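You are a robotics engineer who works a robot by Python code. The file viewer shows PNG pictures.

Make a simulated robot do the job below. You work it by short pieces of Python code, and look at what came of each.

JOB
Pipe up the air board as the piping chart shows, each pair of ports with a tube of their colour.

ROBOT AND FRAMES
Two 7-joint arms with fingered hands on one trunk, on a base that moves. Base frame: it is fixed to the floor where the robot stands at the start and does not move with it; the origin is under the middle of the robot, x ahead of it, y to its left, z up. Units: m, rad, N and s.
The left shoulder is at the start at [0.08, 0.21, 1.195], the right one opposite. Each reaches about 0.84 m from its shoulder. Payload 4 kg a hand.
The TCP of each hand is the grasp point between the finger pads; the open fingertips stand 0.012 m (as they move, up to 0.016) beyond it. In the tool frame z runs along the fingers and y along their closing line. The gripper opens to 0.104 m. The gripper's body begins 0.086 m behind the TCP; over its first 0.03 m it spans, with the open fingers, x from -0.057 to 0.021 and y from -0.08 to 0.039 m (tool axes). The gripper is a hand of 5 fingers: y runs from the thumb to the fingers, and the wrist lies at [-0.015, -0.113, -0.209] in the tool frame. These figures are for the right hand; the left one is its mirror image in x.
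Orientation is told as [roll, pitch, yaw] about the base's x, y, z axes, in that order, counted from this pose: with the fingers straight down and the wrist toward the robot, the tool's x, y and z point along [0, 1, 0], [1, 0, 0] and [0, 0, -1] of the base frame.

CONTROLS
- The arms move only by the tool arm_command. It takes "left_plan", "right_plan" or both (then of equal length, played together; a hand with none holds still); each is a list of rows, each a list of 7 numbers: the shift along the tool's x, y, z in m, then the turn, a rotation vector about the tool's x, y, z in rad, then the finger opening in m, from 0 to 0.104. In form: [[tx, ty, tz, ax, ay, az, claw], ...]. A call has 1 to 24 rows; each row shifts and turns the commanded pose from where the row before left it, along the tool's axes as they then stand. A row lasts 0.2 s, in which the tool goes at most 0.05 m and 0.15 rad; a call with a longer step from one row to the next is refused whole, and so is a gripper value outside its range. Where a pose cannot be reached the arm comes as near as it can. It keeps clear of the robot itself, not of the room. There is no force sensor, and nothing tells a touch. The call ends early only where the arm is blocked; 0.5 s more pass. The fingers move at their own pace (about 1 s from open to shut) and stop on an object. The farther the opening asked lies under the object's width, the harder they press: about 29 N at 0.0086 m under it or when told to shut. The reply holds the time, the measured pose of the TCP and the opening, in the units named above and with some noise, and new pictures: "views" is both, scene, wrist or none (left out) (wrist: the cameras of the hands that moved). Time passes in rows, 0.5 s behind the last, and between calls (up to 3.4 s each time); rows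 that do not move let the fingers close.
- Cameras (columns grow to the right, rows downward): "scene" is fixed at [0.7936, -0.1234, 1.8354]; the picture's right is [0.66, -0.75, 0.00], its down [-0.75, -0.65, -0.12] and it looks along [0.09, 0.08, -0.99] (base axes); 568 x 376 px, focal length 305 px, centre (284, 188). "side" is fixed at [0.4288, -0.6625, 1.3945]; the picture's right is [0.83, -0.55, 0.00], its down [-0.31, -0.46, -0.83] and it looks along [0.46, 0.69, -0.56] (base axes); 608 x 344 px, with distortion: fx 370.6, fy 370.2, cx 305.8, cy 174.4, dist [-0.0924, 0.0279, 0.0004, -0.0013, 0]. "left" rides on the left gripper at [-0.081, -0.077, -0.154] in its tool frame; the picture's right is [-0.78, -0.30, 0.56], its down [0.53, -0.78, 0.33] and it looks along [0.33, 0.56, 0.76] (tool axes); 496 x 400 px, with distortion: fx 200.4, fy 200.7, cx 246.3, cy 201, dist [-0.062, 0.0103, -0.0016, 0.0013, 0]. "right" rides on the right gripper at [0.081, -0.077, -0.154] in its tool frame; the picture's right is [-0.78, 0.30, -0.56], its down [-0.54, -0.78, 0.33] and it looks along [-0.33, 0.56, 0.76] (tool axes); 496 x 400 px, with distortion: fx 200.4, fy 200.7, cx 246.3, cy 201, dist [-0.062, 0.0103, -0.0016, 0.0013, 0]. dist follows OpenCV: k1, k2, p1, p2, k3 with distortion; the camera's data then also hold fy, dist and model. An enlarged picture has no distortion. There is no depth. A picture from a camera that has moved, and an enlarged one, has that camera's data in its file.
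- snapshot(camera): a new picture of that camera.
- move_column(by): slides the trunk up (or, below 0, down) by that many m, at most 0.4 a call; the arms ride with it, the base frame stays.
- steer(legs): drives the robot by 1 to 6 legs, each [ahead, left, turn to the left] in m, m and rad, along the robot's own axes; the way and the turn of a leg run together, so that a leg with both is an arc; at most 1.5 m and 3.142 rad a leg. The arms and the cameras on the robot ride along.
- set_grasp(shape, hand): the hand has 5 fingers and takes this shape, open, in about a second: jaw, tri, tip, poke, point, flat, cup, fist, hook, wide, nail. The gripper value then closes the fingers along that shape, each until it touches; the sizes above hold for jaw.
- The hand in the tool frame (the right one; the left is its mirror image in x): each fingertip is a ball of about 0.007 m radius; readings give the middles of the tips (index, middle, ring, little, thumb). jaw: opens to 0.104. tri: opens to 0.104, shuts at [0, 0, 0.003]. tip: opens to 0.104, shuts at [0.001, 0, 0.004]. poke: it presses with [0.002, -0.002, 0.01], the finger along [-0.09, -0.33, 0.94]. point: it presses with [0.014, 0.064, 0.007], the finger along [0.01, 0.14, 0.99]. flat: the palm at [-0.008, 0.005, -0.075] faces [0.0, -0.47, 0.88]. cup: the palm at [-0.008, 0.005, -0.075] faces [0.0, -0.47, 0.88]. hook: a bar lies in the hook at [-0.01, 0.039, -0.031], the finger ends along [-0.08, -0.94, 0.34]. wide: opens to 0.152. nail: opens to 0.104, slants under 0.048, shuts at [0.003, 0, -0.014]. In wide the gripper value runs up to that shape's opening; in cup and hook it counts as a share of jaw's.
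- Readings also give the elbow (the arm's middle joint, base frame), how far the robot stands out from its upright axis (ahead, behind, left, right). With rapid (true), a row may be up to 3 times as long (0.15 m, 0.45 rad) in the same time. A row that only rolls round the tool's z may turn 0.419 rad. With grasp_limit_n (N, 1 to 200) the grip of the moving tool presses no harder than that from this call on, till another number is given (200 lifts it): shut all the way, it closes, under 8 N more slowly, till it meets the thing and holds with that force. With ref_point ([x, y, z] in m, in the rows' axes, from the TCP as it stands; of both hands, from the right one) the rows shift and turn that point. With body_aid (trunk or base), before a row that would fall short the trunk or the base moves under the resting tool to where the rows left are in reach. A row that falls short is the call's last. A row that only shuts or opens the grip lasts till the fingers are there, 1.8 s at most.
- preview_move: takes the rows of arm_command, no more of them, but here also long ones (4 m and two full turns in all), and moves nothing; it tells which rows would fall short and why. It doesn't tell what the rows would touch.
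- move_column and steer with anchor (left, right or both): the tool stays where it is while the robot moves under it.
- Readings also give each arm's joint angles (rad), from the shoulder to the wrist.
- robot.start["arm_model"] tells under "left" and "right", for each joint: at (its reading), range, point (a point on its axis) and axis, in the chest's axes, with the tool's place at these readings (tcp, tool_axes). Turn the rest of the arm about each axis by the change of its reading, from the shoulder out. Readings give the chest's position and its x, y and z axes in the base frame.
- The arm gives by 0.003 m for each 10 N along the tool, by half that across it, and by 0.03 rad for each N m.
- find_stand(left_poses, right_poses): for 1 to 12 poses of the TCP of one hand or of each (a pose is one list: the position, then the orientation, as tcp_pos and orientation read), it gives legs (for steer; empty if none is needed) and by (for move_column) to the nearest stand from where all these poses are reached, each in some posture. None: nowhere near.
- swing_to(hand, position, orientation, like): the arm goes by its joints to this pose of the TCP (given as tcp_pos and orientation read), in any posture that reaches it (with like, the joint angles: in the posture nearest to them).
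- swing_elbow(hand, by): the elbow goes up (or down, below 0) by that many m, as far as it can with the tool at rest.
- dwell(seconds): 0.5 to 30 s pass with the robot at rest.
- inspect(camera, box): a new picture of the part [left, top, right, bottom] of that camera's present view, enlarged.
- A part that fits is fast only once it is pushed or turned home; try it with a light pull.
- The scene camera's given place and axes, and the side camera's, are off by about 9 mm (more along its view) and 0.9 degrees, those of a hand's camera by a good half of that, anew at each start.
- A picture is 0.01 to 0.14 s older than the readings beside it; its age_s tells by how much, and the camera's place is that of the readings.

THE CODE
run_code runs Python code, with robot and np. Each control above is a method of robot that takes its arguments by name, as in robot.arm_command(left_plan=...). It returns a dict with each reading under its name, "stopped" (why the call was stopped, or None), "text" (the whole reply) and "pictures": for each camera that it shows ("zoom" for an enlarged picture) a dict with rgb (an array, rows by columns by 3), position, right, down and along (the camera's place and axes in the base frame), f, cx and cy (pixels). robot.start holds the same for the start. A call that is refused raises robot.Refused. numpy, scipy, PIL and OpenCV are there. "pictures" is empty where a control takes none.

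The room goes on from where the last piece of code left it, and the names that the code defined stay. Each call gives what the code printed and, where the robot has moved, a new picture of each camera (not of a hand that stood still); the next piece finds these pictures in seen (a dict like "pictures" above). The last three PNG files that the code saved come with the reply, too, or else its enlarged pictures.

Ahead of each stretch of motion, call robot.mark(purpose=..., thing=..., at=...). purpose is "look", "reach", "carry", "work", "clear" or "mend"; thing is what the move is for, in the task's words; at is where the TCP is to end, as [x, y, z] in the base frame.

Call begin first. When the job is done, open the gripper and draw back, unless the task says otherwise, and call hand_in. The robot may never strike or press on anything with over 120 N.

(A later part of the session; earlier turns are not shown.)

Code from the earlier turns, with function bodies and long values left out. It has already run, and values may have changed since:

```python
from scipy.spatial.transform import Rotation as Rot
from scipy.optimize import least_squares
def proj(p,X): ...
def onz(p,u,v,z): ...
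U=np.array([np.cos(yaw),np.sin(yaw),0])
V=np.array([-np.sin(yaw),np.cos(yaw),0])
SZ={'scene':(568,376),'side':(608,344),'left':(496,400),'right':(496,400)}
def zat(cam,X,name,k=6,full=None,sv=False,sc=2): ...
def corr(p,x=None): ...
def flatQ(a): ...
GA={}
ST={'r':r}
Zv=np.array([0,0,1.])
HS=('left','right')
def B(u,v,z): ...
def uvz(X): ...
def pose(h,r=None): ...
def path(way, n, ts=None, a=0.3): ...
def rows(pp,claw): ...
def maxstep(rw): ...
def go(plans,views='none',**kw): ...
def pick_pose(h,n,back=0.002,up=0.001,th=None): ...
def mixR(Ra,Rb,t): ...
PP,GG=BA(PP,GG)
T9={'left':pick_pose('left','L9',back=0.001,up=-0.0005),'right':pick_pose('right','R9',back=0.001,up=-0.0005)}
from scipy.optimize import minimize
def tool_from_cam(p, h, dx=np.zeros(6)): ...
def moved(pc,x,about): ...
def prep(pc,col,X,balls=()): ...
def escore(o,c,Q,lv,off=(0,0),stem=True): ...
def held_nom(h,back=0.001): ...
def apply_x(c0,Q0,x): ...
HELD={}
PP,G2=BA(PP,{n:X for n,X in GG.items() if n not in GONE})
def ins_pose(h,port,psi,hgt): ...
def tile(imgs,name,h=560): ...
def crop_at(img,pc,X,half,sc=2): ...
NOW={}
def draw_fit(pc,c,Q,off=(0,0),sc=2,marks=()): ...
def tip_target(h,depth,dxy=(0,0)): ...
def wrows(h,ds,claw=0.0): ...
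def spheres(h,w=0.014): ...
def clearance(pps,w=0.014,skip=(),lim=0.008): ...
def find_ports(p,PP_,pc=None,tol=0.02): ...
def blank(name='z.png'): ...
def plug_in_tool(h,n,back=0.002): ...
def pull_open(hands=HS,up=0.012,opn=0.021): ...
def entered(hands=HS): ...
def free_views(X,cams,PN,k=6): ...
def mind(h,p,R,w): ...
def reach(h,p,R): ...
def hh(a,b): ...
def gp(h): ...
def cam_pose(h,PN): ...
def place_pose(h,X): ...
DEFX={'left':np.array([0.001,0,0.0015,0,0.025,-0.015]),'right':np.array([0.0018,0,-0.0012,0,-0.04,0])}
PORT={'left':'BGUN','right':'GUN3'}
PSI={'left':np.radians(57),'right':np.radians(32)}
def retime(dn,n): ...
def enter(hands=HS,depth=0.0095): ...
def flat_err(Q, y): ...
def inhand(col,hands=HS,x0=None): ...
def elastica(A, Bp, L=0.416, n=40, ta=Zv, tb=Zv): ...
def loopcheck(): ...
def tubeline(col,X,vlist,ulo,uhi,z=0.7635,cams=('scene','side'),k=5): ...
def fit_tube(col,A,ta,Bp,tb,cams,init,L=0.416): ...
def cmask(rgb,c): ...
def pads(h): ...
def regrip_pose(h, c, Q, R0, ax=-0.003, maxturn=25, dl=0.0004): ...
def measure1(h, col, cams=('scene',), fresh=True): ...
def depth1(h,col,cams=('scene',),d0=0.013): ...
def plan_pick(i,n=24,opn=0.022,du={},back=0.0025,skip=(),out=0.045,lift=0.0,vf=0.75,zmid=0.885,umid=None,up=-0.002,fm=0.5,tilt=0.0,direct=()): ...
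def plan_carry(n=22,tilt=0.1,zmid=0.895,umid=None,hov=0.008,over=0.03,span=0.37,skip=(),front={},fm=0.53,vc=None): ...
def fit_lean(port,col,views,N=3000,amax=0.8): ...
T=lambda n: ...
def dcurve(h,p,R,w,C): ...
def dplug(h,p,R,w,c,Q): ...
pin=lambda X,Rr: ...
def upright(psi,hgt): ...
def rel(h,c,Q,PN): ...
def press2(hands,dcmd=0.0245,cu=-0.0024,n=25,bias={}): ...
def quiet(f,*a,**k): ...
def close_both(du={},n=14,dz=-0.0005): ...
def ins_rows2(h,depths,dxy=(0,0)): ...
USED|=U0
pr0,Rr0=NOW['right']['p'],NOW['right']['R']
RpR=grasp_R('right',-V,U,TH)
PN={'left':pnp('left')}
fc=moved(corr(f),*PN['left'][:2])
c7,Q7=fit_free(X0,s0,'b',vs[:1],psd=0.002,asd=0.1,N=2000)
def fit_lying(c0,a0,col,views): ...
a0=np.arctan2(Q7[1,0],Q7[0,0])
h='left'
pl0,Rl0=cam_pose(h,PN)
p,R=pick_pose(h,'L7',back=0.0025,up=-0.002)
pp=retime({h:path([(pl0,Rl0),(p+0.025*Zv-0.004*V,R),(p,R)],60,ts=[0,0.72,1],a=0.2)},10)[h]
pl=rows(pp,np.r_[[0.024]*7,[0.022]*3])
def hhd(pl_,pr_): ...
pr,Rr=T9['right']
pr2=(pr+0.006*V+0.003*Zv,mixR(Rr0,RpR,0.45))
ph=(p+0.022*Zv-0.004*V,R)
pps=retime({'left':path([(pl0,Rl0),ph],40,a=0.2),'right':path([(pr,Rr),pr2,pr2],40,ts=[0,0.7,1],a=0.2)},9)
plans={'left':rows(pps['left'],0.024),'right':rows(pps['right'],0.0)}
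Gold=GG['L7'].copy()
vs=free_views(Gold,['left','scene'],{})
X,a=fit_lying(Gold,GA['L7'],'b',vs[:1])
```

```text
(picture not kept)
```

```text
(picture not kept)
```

```python
h='left';pl=rows(path([ph,(p,R)],4,a=0.3),0.022)
r=go({h:pl},grasp_limit_n=9);d=plug_in_tool('left','L7')
dy=float(B(*d)@R[:,1]);print('dy',dy)
r=go({h:[[0,float(np.clip(dy,-0.002,0.002)),0,0,0,0,0.0]]+wrows(h,[(0,0,-0.0005),(0,0,0)],0.0)},grasp_limit_n=9);T9[h]=(p+dy*R[:,1]-0.0005*Zv,R)
inhand('b')
for k_ in HS: pads(k_)
```

```text
t 274.5 stopped None chest [0.4309, 0.069, 1.1955]
  left uvz [0.9203 0.4291 0.7693] ori [0.879, -0.006, -0.058] w 0.0226 tips [0.0, 0.0179, 0.0037] [0.0009, -0.0188, 0.0036] elb [0.54 0.35 0.9 ]
  right uvz [0.9054 0.0441 0.8414] ori [0.015, -0.168, -0.623] w 0.0077 tips [0.0006, 0.0141, 0.0048] [-0.0001, -0.013, 0.0033] elb [ 0.51 -0.01  0.9 ]
["left joints allow a turn about the tool's z of: [2.443, -1.396]"]
left L7 plug - pinch mm (u,v,z) [-0.6  3.1 -0.2] cam-based tcp [0.9193 0.4289 0.7698] img shift [-0.7 -0.2]
dy -0.00012958506559038147
t 275.6 stopped None chest [0.4314, 0.069, 1.1954]
  left uvz [0.9201 0.43   0.7707] ori [0.88, -0.011, -0.06] w 0.0106 tips [-0.0007, 0.0133, 0.0055] [-0.0001, -0.0121, 0.0026] elb [0.54 0.35 0.9 ]
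  right uvz [0.9056 0.0443 0.8413] ori [0.015, -0.168, -0.623] w 0.0077 tips [0.0006, 0.0141, 0.0048] [-0.0001, -0.013, 0.0033] elb [ 0.51 -0.01  0.9 ]
["left joints allow a turn about the tool's z of: [2.443, -1.396]"]
left shift mm [1.4 0.4 0.4] roll,pitch,yaw deg [ 1.  -0.9 -2.8] offs [] score [42.1, 42.1, 42.1]
right shift mm [ 2.1  0.3 -1.1] roll,pitch,yaw deg [ 6.9 -1.2 -0.8] offs [] score [51.9, 51.9, 51.9]
left gap 0.0256 plug beyond index/thumb (mm) [-1.3  1. ] axial [1.4 3.3]
right gap 0.0272 plug beyond index/thumb (mm) [-0.   1.5] axial [2.6 3.3]
at 276 s; pictures: scene, left, side, a.png, b.png, z.png
```

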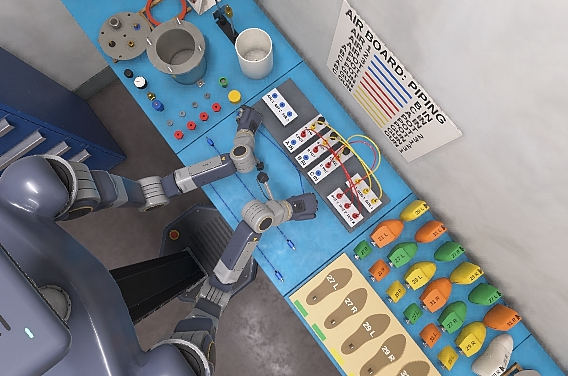

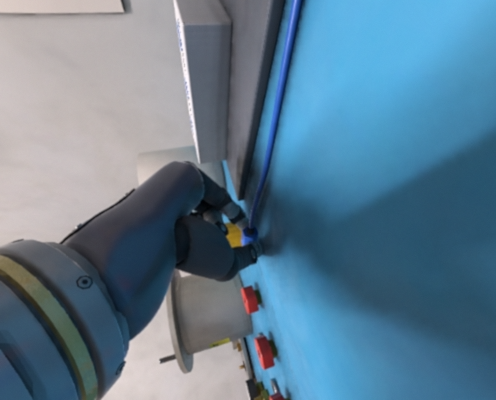

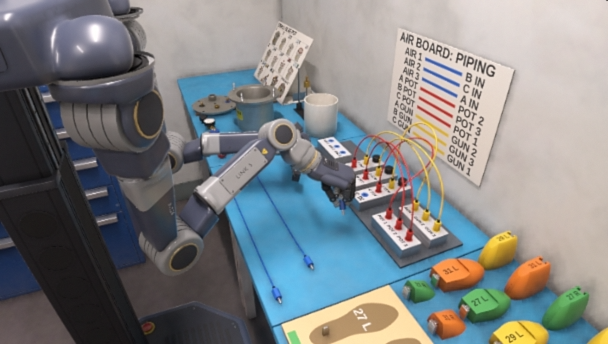

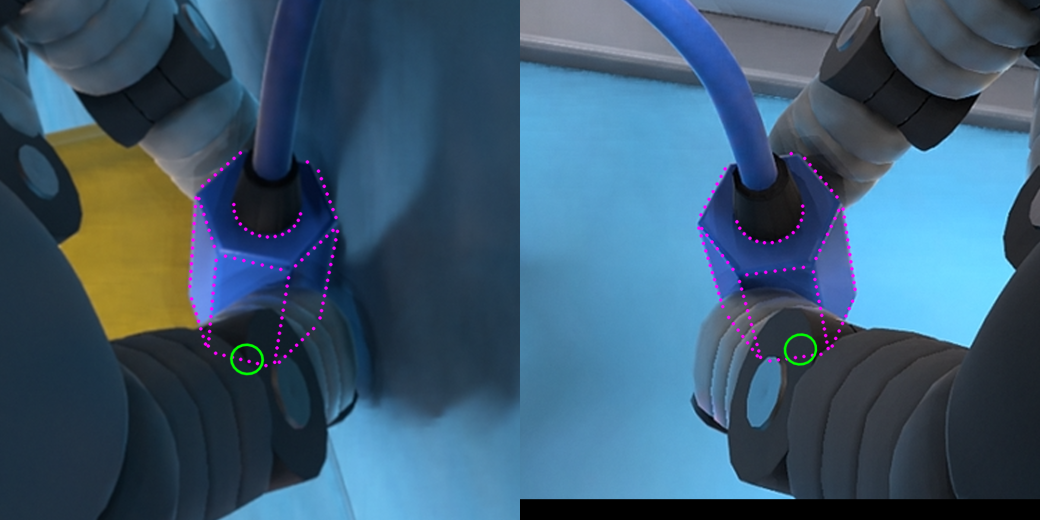

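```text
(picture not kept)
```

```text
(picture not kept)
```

```python
PSI.update(left=np.radians(8),right=np.radians(38))
DEFX['left'][:]=[0.0015,0.0003,0.001,0,0.02,-0.02];DEFX['right'][:]=[0.0024,0.0005,-0.001,0,-0.02,-0.012]
E={}
for k_ in HS: c_,Q_=apply_x(*held_nom(k_),DEFX[k_]);HELD[k_]=(c_,Q_,DEFX[k_]);E[k_]=ins_pose(k_,PORT[k_],PSI[k_],0.008)
Rt=Rot.from_rotvec(-V*0.12).as_matrix()
(p0,R0),(p,R)=T9['left'],E['left'];q0=p0+0.003*Zv-0.002*V
wL=[(q0,R0),(p0+0.035*Zv-0.008*V,mixR(R0,R,0.08)),(B(0.945,0.385,0.875),Rt@mixR(R0,R,0.62)),(p+0.028*Zv-0.006*U,R),(p,R)]
(p0r,R0r),(pr_,Rr_)=T9['right'],E['right']
wR=[(p0r,R0r),(p0r+0.004*V+0.004*Zv,mixR(R0r,Rr_,0.06)),(B(0.915,0.115,0.872),Rt@mixR(R0r,Rr_,0.55)),(pr_+0.025*Zv-0.02*U-0.005*V,Rr_),(pr_,Rr_)]
pps=retime({'left':path(wL,120,ts=[0,0.14,0.52,0.87,1],a=0.15),'right':path(wR,120,ts=[0,0.14,0.52,0.87,1],a=0.15)},22)
pps['left']=[(p0,R0),(p0+0.0015*Zv-0.001*V,R0)]+pps['left'];pps['right']=[(p0r,R0r)]*2+pps['right']
plans={k_:rows(pps[k_],0.0) for k_ in HS};print([maxstep(x) for x in plans.values()]);clearance(pps,0.014)
t=robot.preview_move(left_plan=plans['left'],right_plan=plans['right'])['text'];print(t[:100])
if 'every row is in reach' in t and min(hhd(a,b)[0] for a,b in zip(pps['left'],pps['right']))>0.015:
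    robot.mark(purpose='carry',thing='blue tube to ports AIR 3 and A IN',at=p.tolist())
    r=go(plans,grasp_limit_n=9)
    measure1('left','b',cams=('right','scene'));measure1('right','b',cams=('left','scene'))
```

```text
[(np.float64(0.023040507685122433), np.float64(0.13756815462854977)), (np.float64(0.023070001381792108), np.float64(0.06784143013702475))]
 clear left {'table': (0.0041, 'idip', 0)}
 clear right {}
 hand-hand 0.04 5
every row is in reach
left fingertips at the last pose, as now bent (base frame): [[1.109, 0.111, 0.
t 281.3 stopped None chest [0.4331, 0.0691, 1.1949]
  left uvz [1.0534 0.3235 0.8375] ori [-0.718, -0.021, -0.051] w 0.0117 tips [-0.0007, 0.012, 0.004] [0.0004, -0.014, 0.0029] elb [0.63 0.36 0.93]
  right uvz [0.9994 0.2289 0.8394] ori [0.722, -0.012, -0.851] w 0.0077 tips [0.0006, 0.0141, 0.0048] [-0.0001, -0.013, 0.0033] elb [0.55 0.06 0.93]
["left joints allow a turn about the tool's z of: [1.047, -1.92]", "right joints allow a turn about the tool's z of: [2.443, -0.873]"]
left pnp 1 ports; shift [-0.7 -0.3  0.2] rot [-0.1  0.1 -0.2] rms mm 0.02
right pnp 0 ports; shift [0. 0. 0.] rot [0. 0. 0.] rms mm None
left shift mm [ 2.7 -0.3  1. ] roll,pitch,yaw deg [-8.9  1.6 -1.5] offs [-0.1 -0.9  0.3  0.6] score [150.6, 150.4, 150.2]
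  == left AIR3 tip-port mm (u,v,z) [-0.8  0.5  5.5] lean deg [-0.4  0.6]
left gap 0.026 plug beyond index/thumb (mm) [0.3 1.9] axial [3.9 4. ]
left pnp 1 ports; shift [-0.7 -0.3  0.2] rot [-0.1  0.1 -0.2] rms mm 0.02
right pnp 0 ports; shift [0. 0. 0.] rot [0. 0. 0.] rms mm None
right shift mm [ 2.6  0.4 -1.1] roll,pitch,yaw deg [ 8.4 -2.7 -1.6] offs [ 0.2  1.  -0.3  0.9] score [148.9, 148.4, 148.1]
  == right AIN tip-port mm (u,v,z) [0.6 0.6 8.7] lean deg [-1.6 -0.4]
right gap 0.0272 plug beyond index/thumb (mm) [-0.1  1.5] axial [3.2 3.9]
at 281 s; pictures: scene, right, left, side, m_left.png, m_right.png, z.png
```

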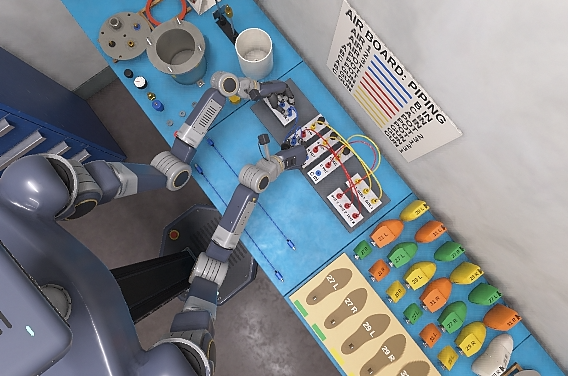

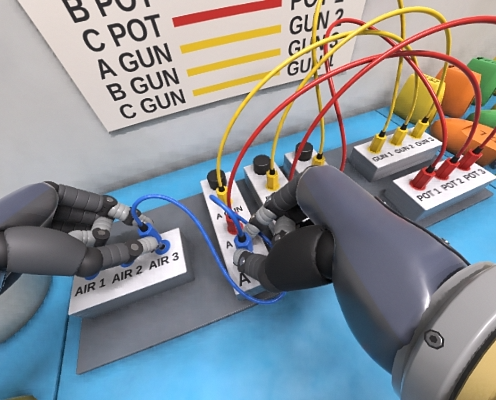

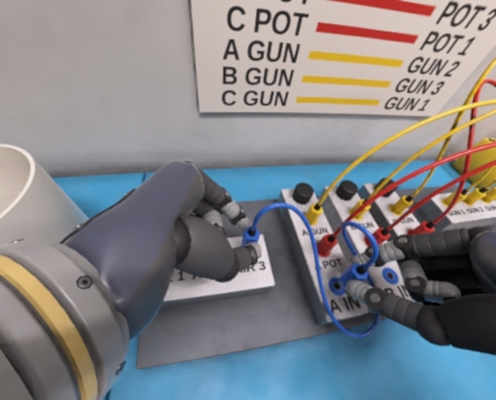

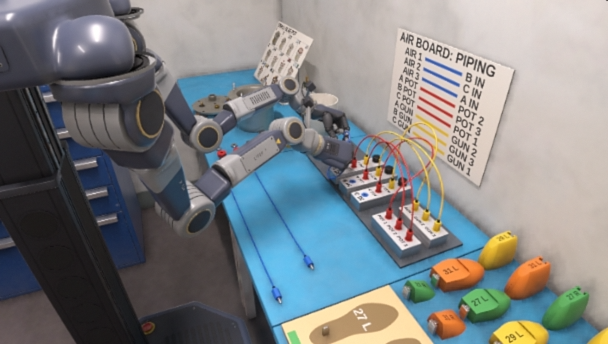

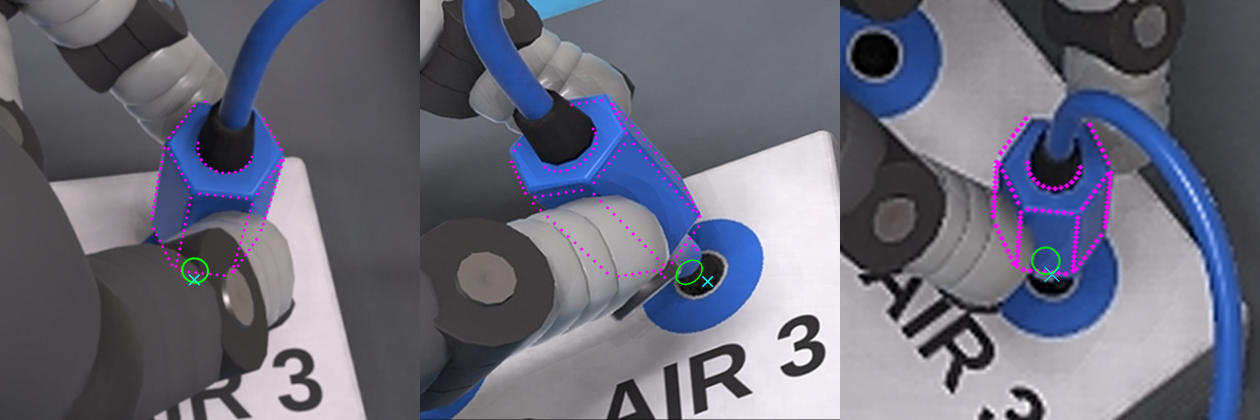

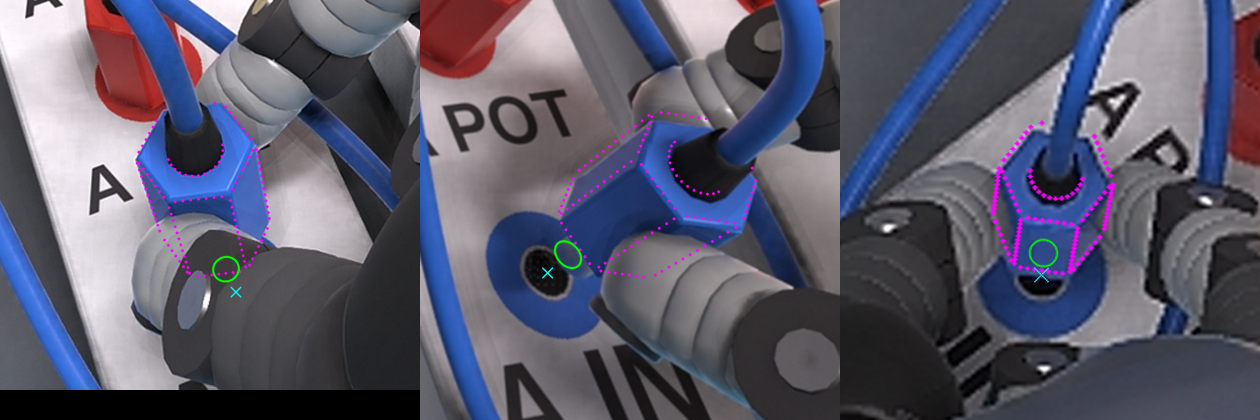

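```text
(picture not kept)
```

```python
plans={'left':ins_rows2('left',[-0.0035,-0.001,0.0015,0.004,0.0052,0.006],(0.0,0.0)),'right':ins_rows2('right',[-0.005,-0.002,0.001,0.0035,0.0052,0.006],(0.0005,0.0))}
robot.mark(purpose='work',thing='blue plugs into ports AIR 3 and A IN',at=tip_target('left',0.006)[0].tolist())
r=go(plans,grasp_limit_n=9)
measure1('left','b',cams=('right','scene'),fresh=False);measure1('right','b',cams=('left','scene'),fresh=False);entered()
```

```text
t 283.0 stopped None chest [0.4328, 0.0698, 1.1949]
  left uvz [1.0533 0.3223 0.8285] ori [-0.725, -0.027, -0.053] w 0.0117 tips [-0.0007, 0.012, 0.004] [-0.0004, -0.013, 0.0024] elb [0.63 0.36 0.93]
  right uvz [1.0005 0.2268 0.8265] ori [0.743, -0.027, -0.851] w 0.0084 tips [0.0008, 0.0137, 0.0049] [0.0018, -0.0126, 0.0024] elb [0.54 0.05 0.92]
["left joints allow a turn about the tool's z of: [1.047, -1.92]", "right joints allow a turn about the tool's z of: [2.618, -0.698]"]
left pnp 0 ports; shift [0. 0. 0.] rot [0. 0. 0.] rms mm None
right pnp 0 ports; shift [0. 0. 0.] rot [0. 0. 0.] rms mm None
left shift mm [ 1.3 -0.5  0.6] roll,pitch,yaw deg [-9.4  2.7  0.4] offs [-0.3  1.7 -0.7  1.1] score [134.5, 134.1, 134.0]
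  == left AIR3 tip-port mm (u,v,z) [ 1.5  0.  -2.4] lean deg [1.8 1.4]
left gap 0.0251 plug beyond index/thumb (mm) [-0.1  1.2] axial [2.5 3.5]
left pnp 0 ports; shift [0. 0. 0.] rot [0. 0. 0.] rms mm None
right pnp 0 ports; shift [0. 0. 0.] rot [0. 0. 0.] rms mm None
right shift mm [ 1.4  0.7 -2.2] roll,pitch,yaw deg [11.1 -0.7 -1.4] offs [ 1.  -1.5  0.2  0.8] score [139.0, 139.0, 138.7]
  == right AIN tip-port mm (u,v,z) [ 0.8  0.8 -4.2] lean deg [1.2 1.4]
right gap 0.0264 plug beyond index/thumb (mm) [0.8 1.7] axial [2.  4.6]
entered False
at 283 s; pictures: scene, right, left, side, m_left.png, m_right.png, z.png
```

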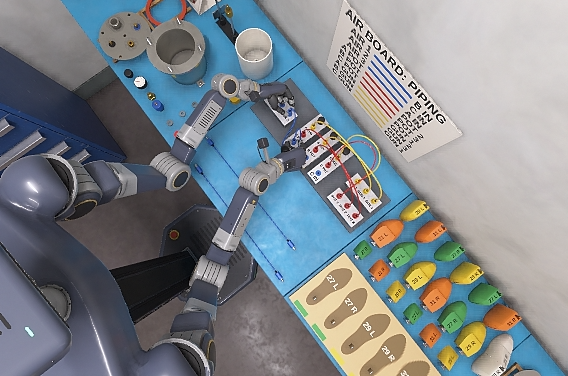

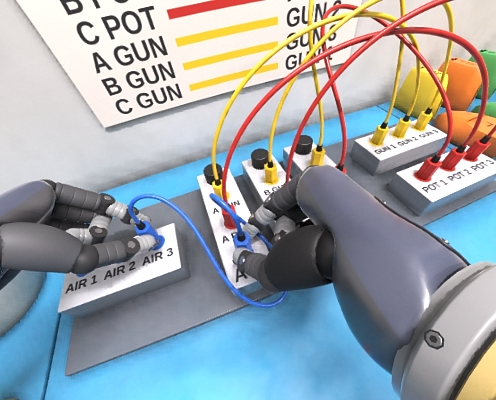

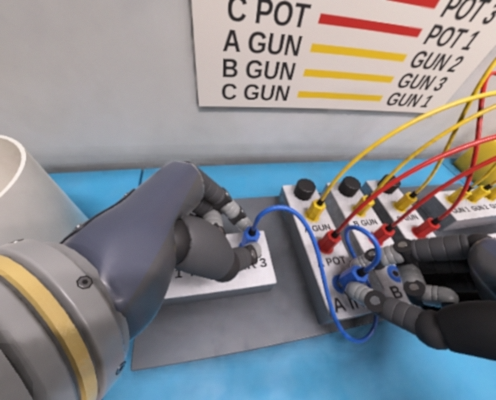

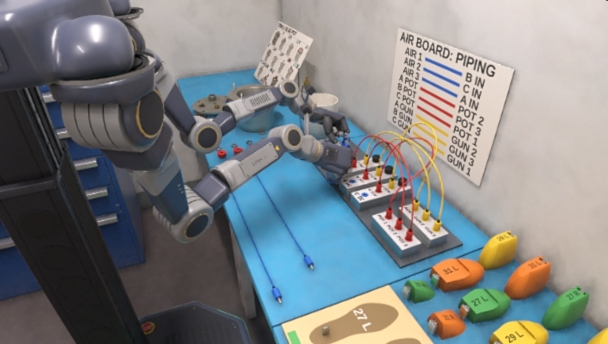

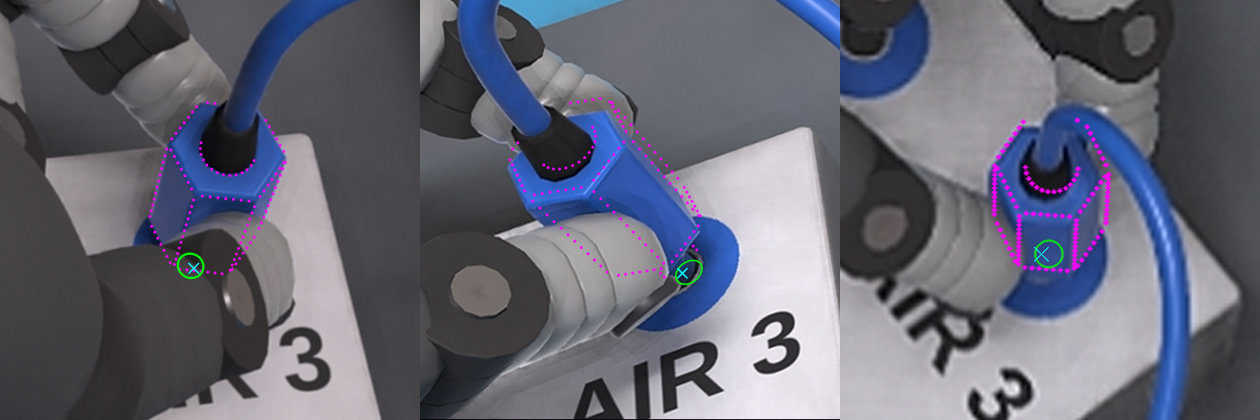

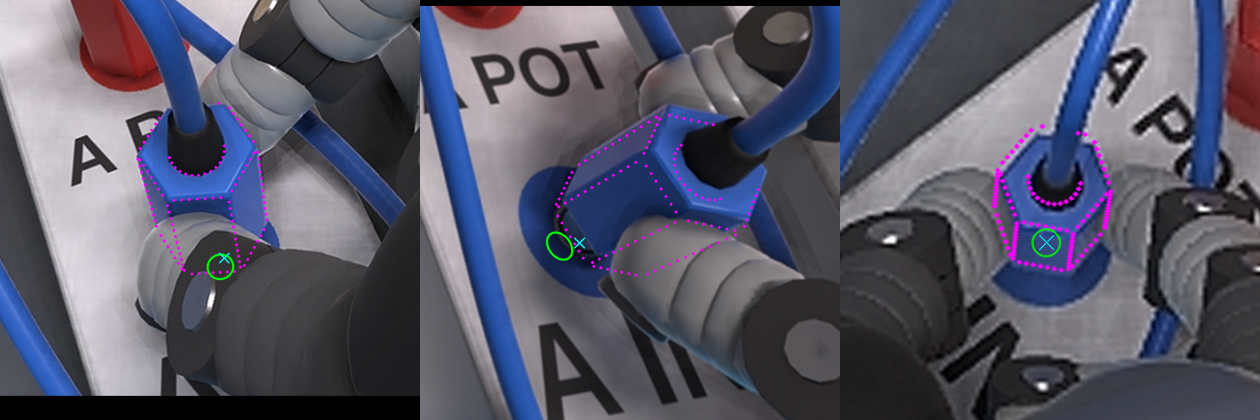

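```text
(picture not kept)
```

```python
PCOL=lambda n:'y' if 'GUN' in n else 'r' if 'POT' in n else 'b'
def seated(n,roll): return PP[n]+0.0118*Zv,np.stack([-Zv,U,np.cross(-Zv,U)],1)@Rot.from_rotvec([roll,0,0]).as_matrix()
def find_seated(pc,n):
    o=prep(pc,PCOL(n),PP[n]+0.012*Zv)
    def cost(y,lv): c,Q=seated(n,y[2]*0.15);return -escore(o,c,Q,lv,1e-3*y[:2],stem=False)
    C=sorted([(cost(np.array([a,b,r_]),0),a,b,r_) for a in np.arange(-2.5,2.6,1.25) for b in np.arange(-2.5,2.6,1.25) for r_ in np.arange(0,7,1.17)])
    def nm(y,lv,st): return minimize(cost,y,args=(lv,),method='Nelder-Mead',options=dict(initial_simplex=np.vstack([y,y+st*np.eye(3)]),maxfev=120,xatol=0.03,fatol=0.03))
    S=sorted([nm(nm(np.array(c_[1:]),0,0.5).x,1,0.25) for c_ in C[:2]],key=lambda s:s.fun);return S[0].x,-S[0].fun
for h in HS:
    full=robot.snapshot(camera=h)['pictures'][h];full['cam']=h;fc=corr(full);W,H=SZ[h]
    for n in sorted(USED):
        X=PP[n]+0.012*Zv
        if (X-fc['position'])@fc['along']<0.05: continue
        u,v=proj(fc,X)
        if not(12<u<W-12 and 12<v<H-12): continue
        y,sc=find_seated(corr(zat(h,X,'tmp',k=6,full=full)),n);print(h,n,y.round(1),round(sc),round(np.linalg.norm(X-fc['position']),2))
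blank('a.png');blank('b.png');blank()
```

```text
left AGUN [ 0.2 -2.5  0.6] 65 0.25
left APOT [-0.1 -2.7  1. ] 61 0.24
left BGUN [-0.5 -2.2  1.5] 49 0.29
left BPOT [ 0.1 -2.1  0.1] 53 0.28
left CGUN [-0.  -2.1  1.2] 65 0.34
left CPOT [ 0.4 -2.7  1.4] 67 0.33
left GUN1 [ 1.1 -2.8  3.4] 45 0.43
left GUN2 [ 0.  -2.6  5. ] 65 0.46
right AGUN [-1.3 -0.4  0.1] 46 0.25
right APOT [-1.5 -0.7  1.3] 43 0.22
right BGUN [-1.9 -0.1  1.4] 66 0.26
right BPOT [ 0.5 -1.  -0.2] 4 0.23
right CGUN [-1.3 -0.1  1.7] 56 0.29
right CPOT [-0.  -1.2 -0.9] 10 0.26
right GUN1 [-0.5 -0.9  4.1] 72 0.35
right GUN2 [-1.2 -0.4  5.2] 71 0.38
right GUN3 [-0.9 -0.7  5.8] 75 0.42
right POT1 [-0.8 -1.   2.7] 76 0.32
right POT2 [-1.6 -0.8  1.3] 69 0.35
right POT3 [-1.5 -0.7  1.8] 69 0.39
at 283 s; pictures: a.png, b.png, z.png
```

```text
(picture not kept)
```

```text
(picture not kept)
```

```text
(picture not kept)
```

```python
PNC={}
def pnp(h,k=3.5):
    full=robot.snapshot(camera=h)['pictures'][h];full['cam']=h;W,H=SZ[h];D=[];todo=[n for n in PP if n not in USED];seen_=set()
    key=(h,ST['r']['t'],tuple(np.round(full['position'],4)))
    about=tool_from_cam(full,h)[0]
    if key in PNC: return PNC[key],about,full
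    fc=corr(full)
    for n in list(todo):
        if n in seen_ or (PP[n]-fc['position'])@fc['along']<0.04: continue
        u,v=proj(fc,PP[n])
        if not(8<u<W-8 and 8<v<H-8): continue
        pc=corr(zat(h,PP[n],'tmp',k=k,full=full));f=find_ports(pc,{m:PP[m] for m in todo},pc,0.005)
        f={m:v+0.5 for m,v in f.items() if m not in seen_};seen_|=set(f)
        if f: D.append((pc,np.array([PP[m] for m in f]),np.array(list(f.values())),0.0002))
    ns=0
    for n in sorted(USED,key=lambda n:np.linalg.norm(PP[n]-fc['position'])):
        X=PP[n]+0.012*Zv
        if ns>=7 or (X-fc['position'])@fc['along']<0.05: continue
        u,v=proj(fc,X)
        if not(12<u<W-12 and 12<v<H-12): continue
        pc=corr(zat(h,X,'tmp',k=6,full=full));y,sc=find_seated(pc,n)
        if sc<42: continue
        dep=(X-pc['position'])@pc['along'];D.append((pc,X[None],(np.array(proj(pc,X))+1e-3*y[:2]*pc['f']/dep)[None],0.0004));ns+=1
    def res(x):
        o=[x/np.r_[[0.0011]*3,[0.002]*3]]
        for pc,X,q0,sd in D:
            q=moved(pc,x,about);dep=(X-q['position'])@q['along']
            o.append(((np.atleast_2d(proj(q,X))-q0)*dep[:,None]/q['f']).ravel()/sd)
        return np.concatenate(o)
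    s=least_squares(res,np.zeros(6),loss='soft_l1',x_scale=0.001);PNC[key]=s.x
    print(h,'pnp',len(seen_),'ports',ns,'plugs; shift',(uvz(s.x[:3])*1e3).round(1),'rot',(s.x[3:]*1e3).round(1),'rms',round(float(np.sqrt(np.mean(s.fun[6:]**2))),2) if D else None)
    return s.x,about,full
measure1('left','b',cams=('right','scene'),fresh=False);measure1('right','b',cams=('left','scene'),fresh=False);entered()
```

```text
left pnp 0 ports 7 plugs; shift [-1.8 -0.1 -1.4] rot [ 2.  -0.2  0.2] rms 0.74
right pnp 0 ports 7 plugs; shift [-0.5 -1.1 -0.5] rot [ 0.7 -0.4 -0.9] rms 0.91
left shift mm [ 1.8 -0.3  0.8] roll,pitch,yaw deg [-9.3  2.8  0.2] offs [-0.1 -0.2  0.2 -0.4] score [144.4, 144.3, 144.2]
  == left AIR3 tip-port mm (u,v,z) [-0.1 -0.1 -4.3] lean deg [1.5 1.6]
left gap 0.0251 plug beyond index/thumb (mm) [0.1 1.3] axial [3. 4.]
right shift mm [ 1.4  0.6 -2.2] roll,pitch,yaw deg [11.3 -0.5 -1.8] offs [ 0.2  0.1  0.  -0.2] score [147.7, 147.2, 147.1]
  == right AIN tip-port mm (u,v,z) [ 0.1  0.1 -4.7] lean deg [1.  1.9]
right gap 0.0264 plug beyond index/thumb (mm) [0.9 1.7] axial [2.  4.6]
entered True
at 283 s; pictures: m_left.png, m_right.png, z.png
```

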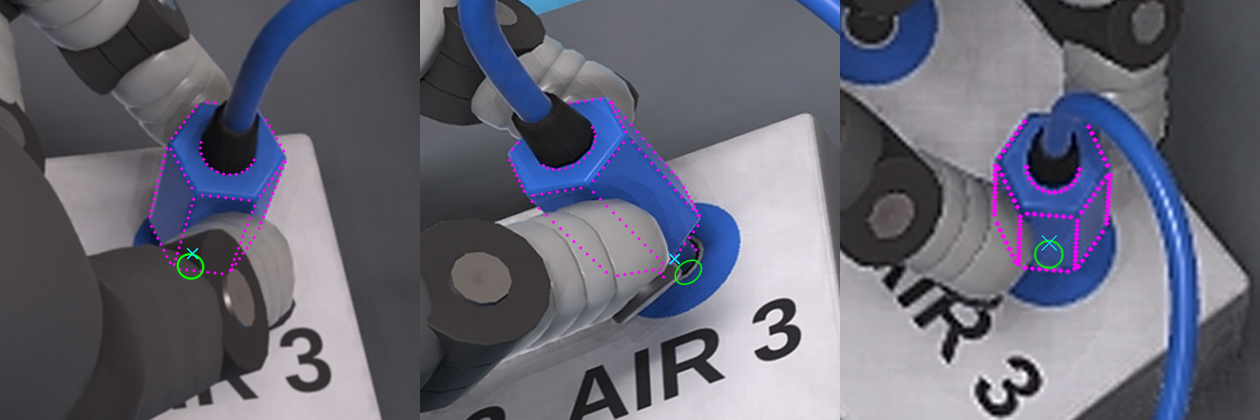

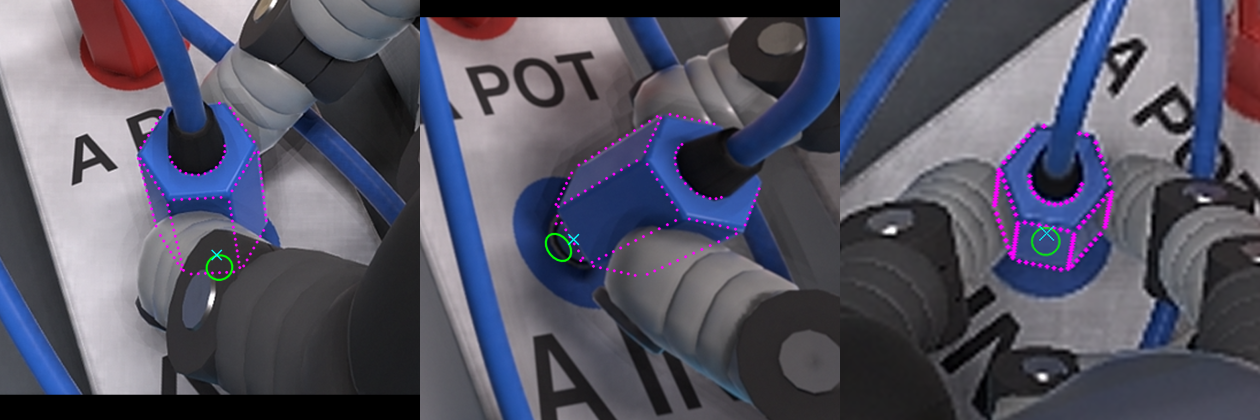

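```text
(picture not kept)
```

```python
robot.mark(purpose='work',thing='press blue plug home in port AIR 3',at=(pose('left')[0]-0.01*Zv).tolist())
N=NOW['left'];sv=uvz(N['s']);sv[:2]*=0.6;N['s']=B(*sv)/np.linalg.norm(sv)
r=press2(('left',),dcmd=0.025,bias={'left':(0.0002,0.0)})
depth1('left','b',cams=('right','scene'))
```

```text
t 284.9 stopped None chest [0.4308, 0.0695, 1.1947]
  left uvz [1.0549 0.3256 0.8139] ori [-0.748, -0.021, -0.049] w 0.0092 tips [-0.0009, 0.0116, 0.0039] [-0.0033, -0.0115, 0.0021] elb [0.63 0.36 0.93]
  right uvz [0.9986 0.227  0.8275] ori [0.743, -0.027, -0.851] w 0.007 tips [0.0002, 0.0122, 0.0049] [-0.0002, -0.012, 0.0036] elb [0.54 0.05 0.92]
["left joints allow a turn about the tool's z of: [0.873, -1.92]"]
left pnp 1 ports 7 plugs; shift [-0.5 -1.2  0.4] rot [-0.1 -0.9  1.6] rms 0.68
right pnp 0 ports 7 plugs; shift [-0.5 -1.1 -0.8] rot [ 0.5 -0.4 -0.9] rms 0.88
  ## AIR3 off mm [0.1 0. ] depth 14.3 lean [-3.1 -0.8] roll 28 offs [ 0.1 -0.   0.1 -0.  -0.2 -0. ] score [140, 136] alt depth 14.1
at 285 s; pictures: scene, left, side, d_left.png, z.png
```

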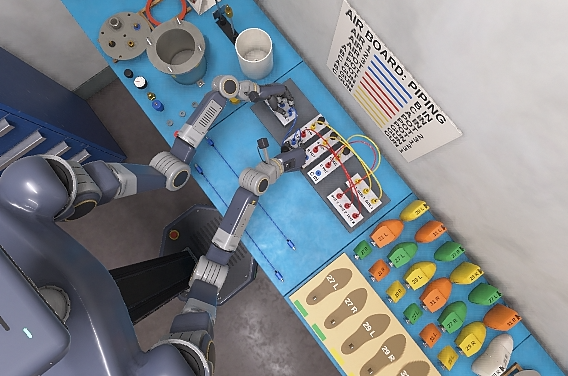

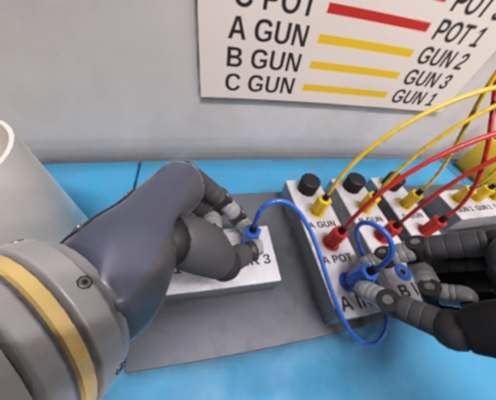

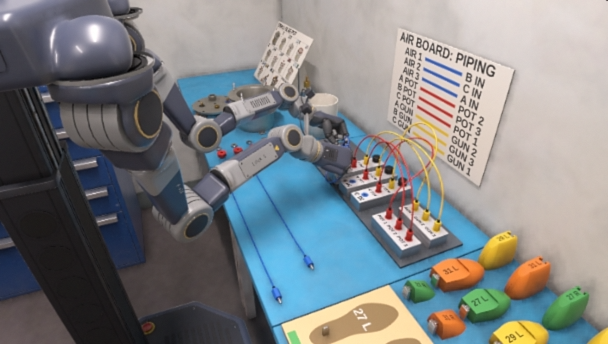

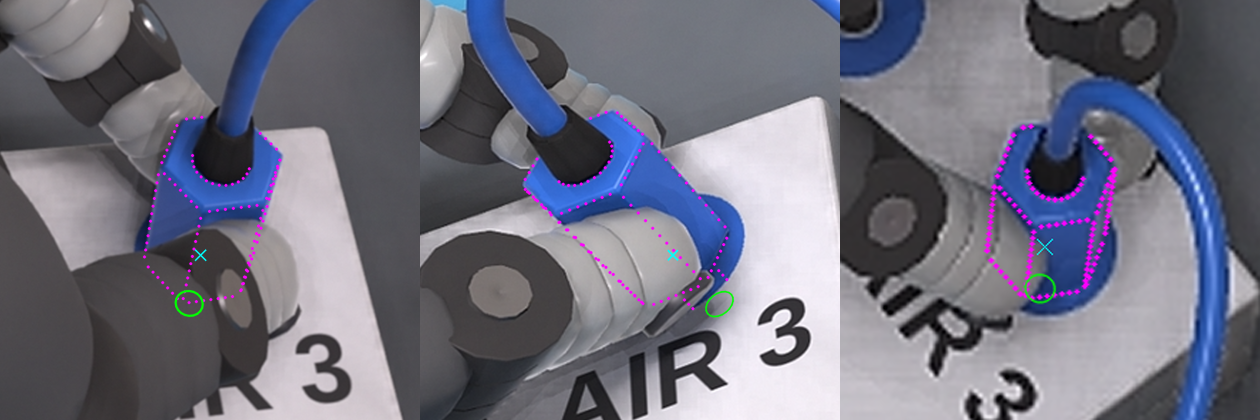

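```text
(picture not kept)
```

```python
robot.mark(purpose='work',thing='light pull on blue plug in port AIR 3, then let go',at=(pose('left')[0]+0.004*Zv).tolist())
r=pull_open(('left',),up=0.012)
depth1('left','b',cams=('right','scene'))
measure1('right','b',cams=('left','scene'),fresh=False)
```

```text
t 287.0 stopped None chest [0.4332, 0.0686, 1.1953]
  left uvz [1.0543 0.3234 0.8181] ori [-0.742, -0.012, -0.053] w 0.0205 tips [0.0007, 0.0183, 0.0036] [0.0001, -0.0195, 0.0038] elb [0.63 0.36 0.93]
  right uvz [0.9998 0.2278 0.8266] ori [0.742, -0.027, -0.852] w 0.0054 tips [0.001, 0.0121, 0.0049] [0.0008, -0.0118, 0.003] elb [0.54 0.05 0.92]
["left joints allow a turn about the tool's z of: [1.047, -1.92]"]
left pnp 1 ports 7 plugs; shift [0.8 0.  0.3] rot [ 0.1 -0.8  1.5] rms 0.72
right pnp 0 ports 7 plugs; shift [-0.5 -1.2 -0.7] rot [ 1.1 -0.1 -0.6] rms 0.82
  ## AIR3 off mm [ 0.5 -0.2] depth 13.6 lean [1.6 1. ] roll -27 offs [ 0.   0.2  0.2  0.1 -0.1 -0.2] score [178, 178] alt depth 13.6
right shift mm [ 1.9  0.7 -3. ] roll,pitch,yaw deg [14.3 -2.2 -0.7] offs [ 0.3  0.2 -0.2 -0.3] score [148.3, 148.2, 148.2]
  == right AIN tip-port mm (u,v,z) [ 0.6 -0.4 -5.4] lean deg [ 0.7 -0.2]
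right gap 0.024 plug beyond index/thumb (mm) [1.4 2.8] axial [2.7 4. ]
at 287 s; pictures: scene, left, side, d_left.png, m_right.png, z.png
```

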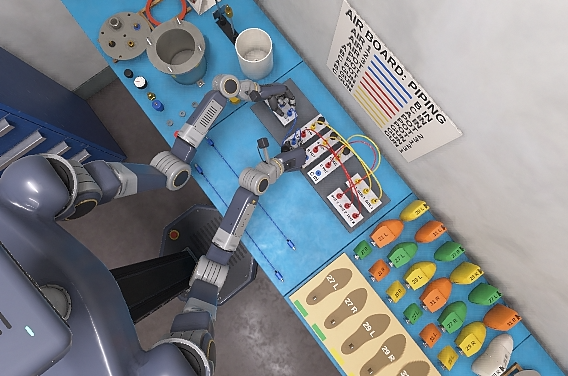

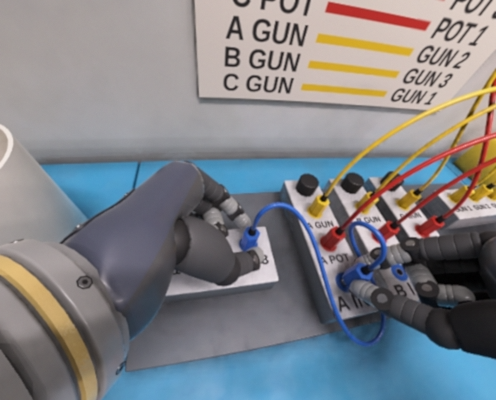

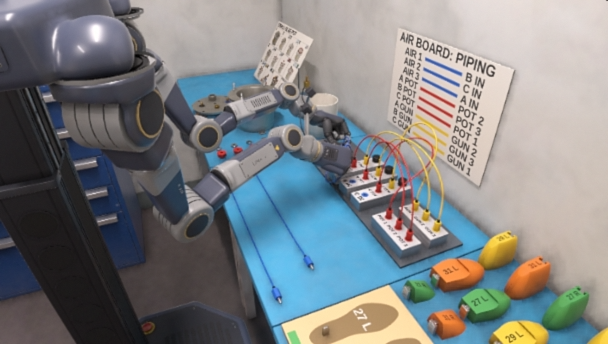

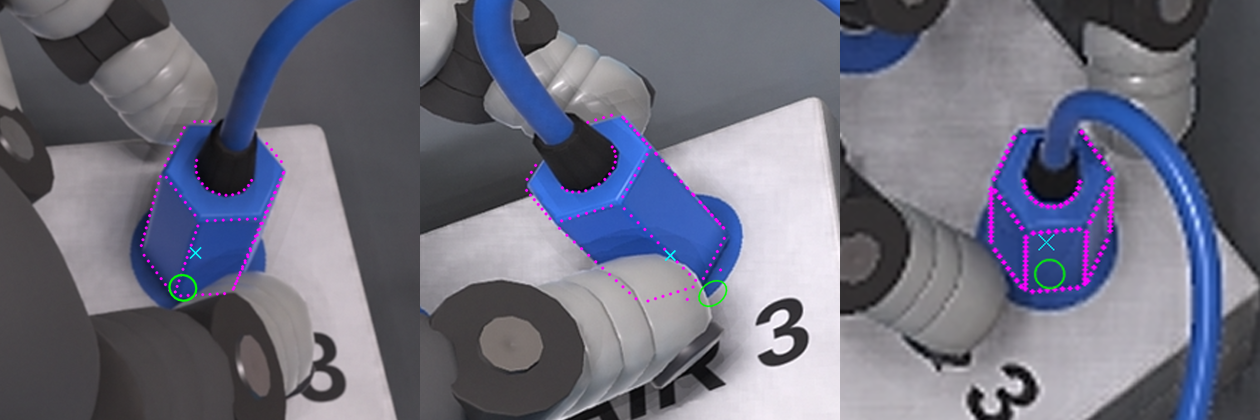

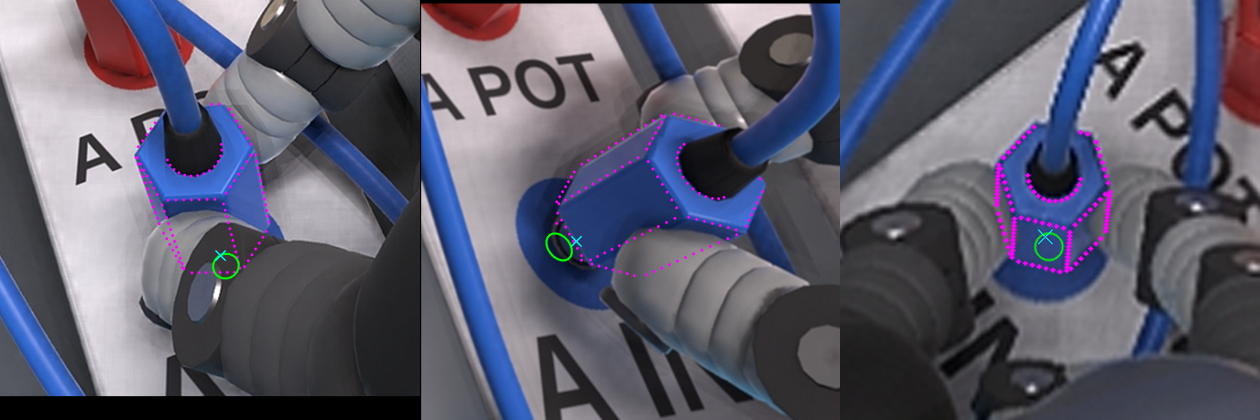

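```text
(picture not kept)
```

```python
USED|={'AIR3'}
def reopen(h,col,cams,maxturn=12,opn=0.0185):
    N=NOW[h];cw,Qw=N['p']+N['R']@HELD[h][0],N['R']@HELD[h][1]
    p,R=regrip_pose(h,cw,Qw,N['R'],ax=-0.003,maxturn=maxturn,dl=0.0);print(mind(h,p,R,0.02),reach(h,p,R))
    pl=[[0,0,0,0,0,0,opn]]+rows(path([(N['p'],N['R']),(p,R)],3,a=0.3),opn)
    robot.mark(purpose='mend',thing='re-centre the grip on the plug in port '+PORT[h],at=p.tolist())
    go({h:pl});PN={k:pnp(k) for k in HS if k==h or k in cams};vs=free_views(cw,[h]+list(cams),PN);c2,Q2=fit_lean(PORT[h],col,vs,amax=0.7,N=2500);pc_,Rc_=rel(h,c2,Q2,PN)
    return c2,Q2,pc_,Rc_
c2,Q2,pc_,Rc_=reopen('right','b',('left','scene'))
```

```text
right off flats by 15.7 new psi 25.8
((0.0113, 'APOT', 'it'), (0.0187, 'tube4', 'it')) (0.0001, 0.99)
t 288.8 stopped None chest [0.4336, 0.0685, 1.1953]
  left uvz [1.0544 0.3235 0.8179] ori [-0.742, -0.012, -0.053] w 0.0205 tips [0.0003, 0.0172, 0.0035] [0.0001, -0.0195, 0.0038] elb [0.63 0.36 0.93]
  right uvz [1.003  0.2302 0.8266] ori [0.708, -0.012, -0.646] w 0.0164 tips [-0.0003, 0.0163, 0.0039] [-0.0011, -0.0176, 0.0033] elb [0.56 0.04 0.92]
["right joints allow a turn about the tool's z of: [2.443, -0.698]"]
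left pnp 0 ports 7 plugs; shift [0.5 0.4 0.7] rot [-0.  -0.   1.4] rms 0.78
right pnp 0 ports 7 plugs; shift [ 0.2 -1.   0. ] rot [-0.2 -0.6  1.4] rms 0.91
AIN mouth off [0.5 0.2] depth 4.3 stem [-0.0754 -0.0398 -0.9964] lean 4.9 centre [1.0044 0.2331 0.8219] score [188, 187, 174] offs [ 0.1 -0.1 -0.   0.1  0.  -0.2]
plug-pinch axial,y,third [ 1.3  1.9 -1.6] s.y -0.06 theta 44.6 off flats 6.2
at 289 s; pictures: scene, right, side, a.png, b.png, z.png
```

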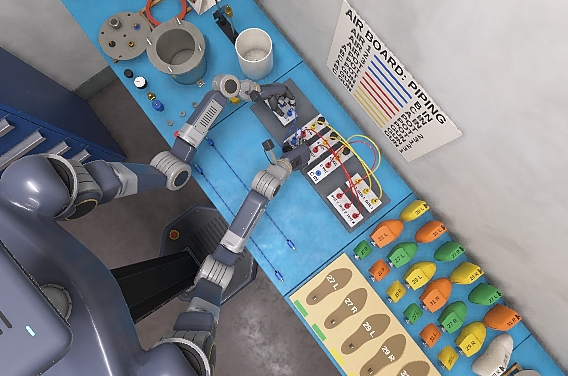

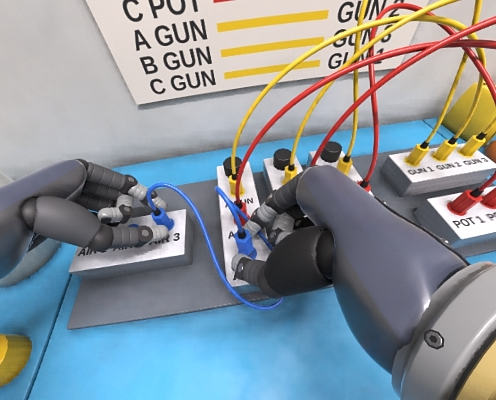

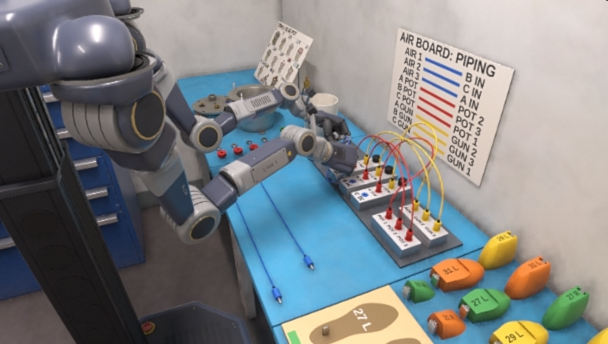

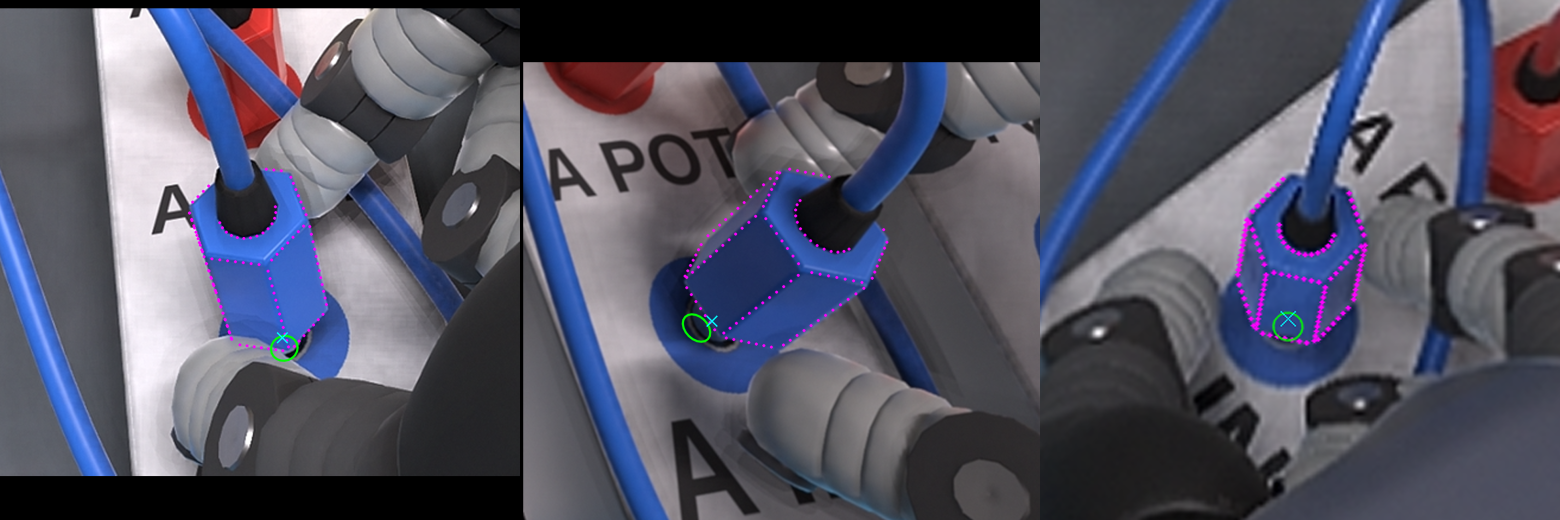

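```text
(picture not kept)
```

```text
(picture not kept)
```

```python
def reclose(h,col,cams,c2,Q2,pc_,Rc_,opn=0.0185):
    p,R=regrip_pose(h,c2,Q2,Rc_,ax=-0.003,maxturn=0,dl=0.0002);y=Rc_[:,1];dy=(p-pc_)@y
    big=np.linalg.norm(p-pc_-dy*y)>0.0012
    pl=(rows([(pc_,Rc_),(p-0.4*dy*y,mixR(Rc_,R,0.7))],opn) if big else [])+[[0,0,0,0,0,0,0.0]]*2
    go({h:pl},grasp_limit_n=10);measure1(h,col,cams=cams);x=HELD[h][2];d=uvz(NOW[h]['tip']-PP[PORT[h]])
    return abs(x[2])<0.0016 and abs(x[3])%(np.pi/3)>0.28 and d[2]<-0.003 and np.hypot(*d[:2])<0.0025
ok=reclose('right','b',('left','scene'),c2,Q2,pc_,Rc_);print(ok)
if ok:
    robot.mark(purpose='work',thing='press blue plug home in port A IN',at=(pose('right')[0]-0.01*Zv).tolist())
    r=press2(('right',),dcmd=0.025,bias={'right':(0.0002,0.0)})
    depth1('right','b',cams=('left','scene'))
```

```text
right off flats by 6.1 new psi 26.1
t 290.3 stopped None chest [0.4336, 0.0686, 1.1953]
  left uvz [1.0544 0.3235 0.8179] ori [-0.742, -0.012, -0.053] w 0.0205 tips [0.0003, 0.0172, 0.0035] [0.0001, -0.0195, 0.0038] elb [0.63 0.36 0.93]
  right uvz [1.0042 0.2321 0.827 ] ori [0.651, 0.027, -0.647] w 0.0057 tips [0.0035, 0.0093, 0.0044] [-0.0002, -0.0134, 0.0031] elb [0.57 0.05 0.92]
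["right joints allow a turn about the tool's z of: [1.92, -2.618]"]
left pnp 0 ports 7 plugs; shift [0.5 0.4 0.8] rot [-0.1 -0.1  1. ] rms 0.8
right pnp 0 ports 7 plugs; shift [ 0.4 -0.8 -0. ] rot [ 2.3 -0.9  0.4] rms 0.77
right shift mm [ 1.8 -0.7 -0.7] roll,pitch,yaw deg [19.8 -2.6  1.6] offs [ 0.6 -0.   0.1 -0.4] score [146.9, 145.9, 145.4]
  == right AIN tip-port mm (u,v,z) [-0.1  0.9 -5.1] lean deg [-2.4 -4.7]
right gap 0.023 plug beyond index/thumb (mm) [-2.4  1.3] axial [4.5 3.1]
True
t 291.9 stopped None chest [0.4323, 0.069, 1.1957]
  left uvz [1.0544 0.3233 0.8179] ori [-0.742, -0.012, -0.053] w 0.0205 tips [0.0003, 0.0172, 0.0035] [0.0001, -0.0195, 0.0038] elb [0.64 0.36 0.93]
  right uvz [1.0033 0.2281 0.8159] ori [0.752, 0.017, -0.647] w 0.0041 tips [0.0019, 0.0097, 0.0039] [-0.0002, -0.0134, 0.0031] elb [0.56 0.04 0.92]
["right joints allow a turn about the tool's z of: [2.269, -0.524]"]
left pnp 0 ports 7 plugs; shift [0.6 0.2 0.6] rot [ 0.5 -0.2  1.8] rms 0.69
right pnp 0 ports 7 plugs; shift [-1.1 -1.1 -0.2] rot [ 0.7 -1.   0.9] rms 0.73
  ## AIN off mm [ 0.2 -0.7] depth 14.2 lean [ 1.3 -1.5] roll -7 offs [-0.1 -0.1  0.2 -0.1  0.6  0. ] score [145, 145] alt depth 14.4
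at 292 s; pictures: scene, right, side, m_right.png, d_right.png, z.png
```

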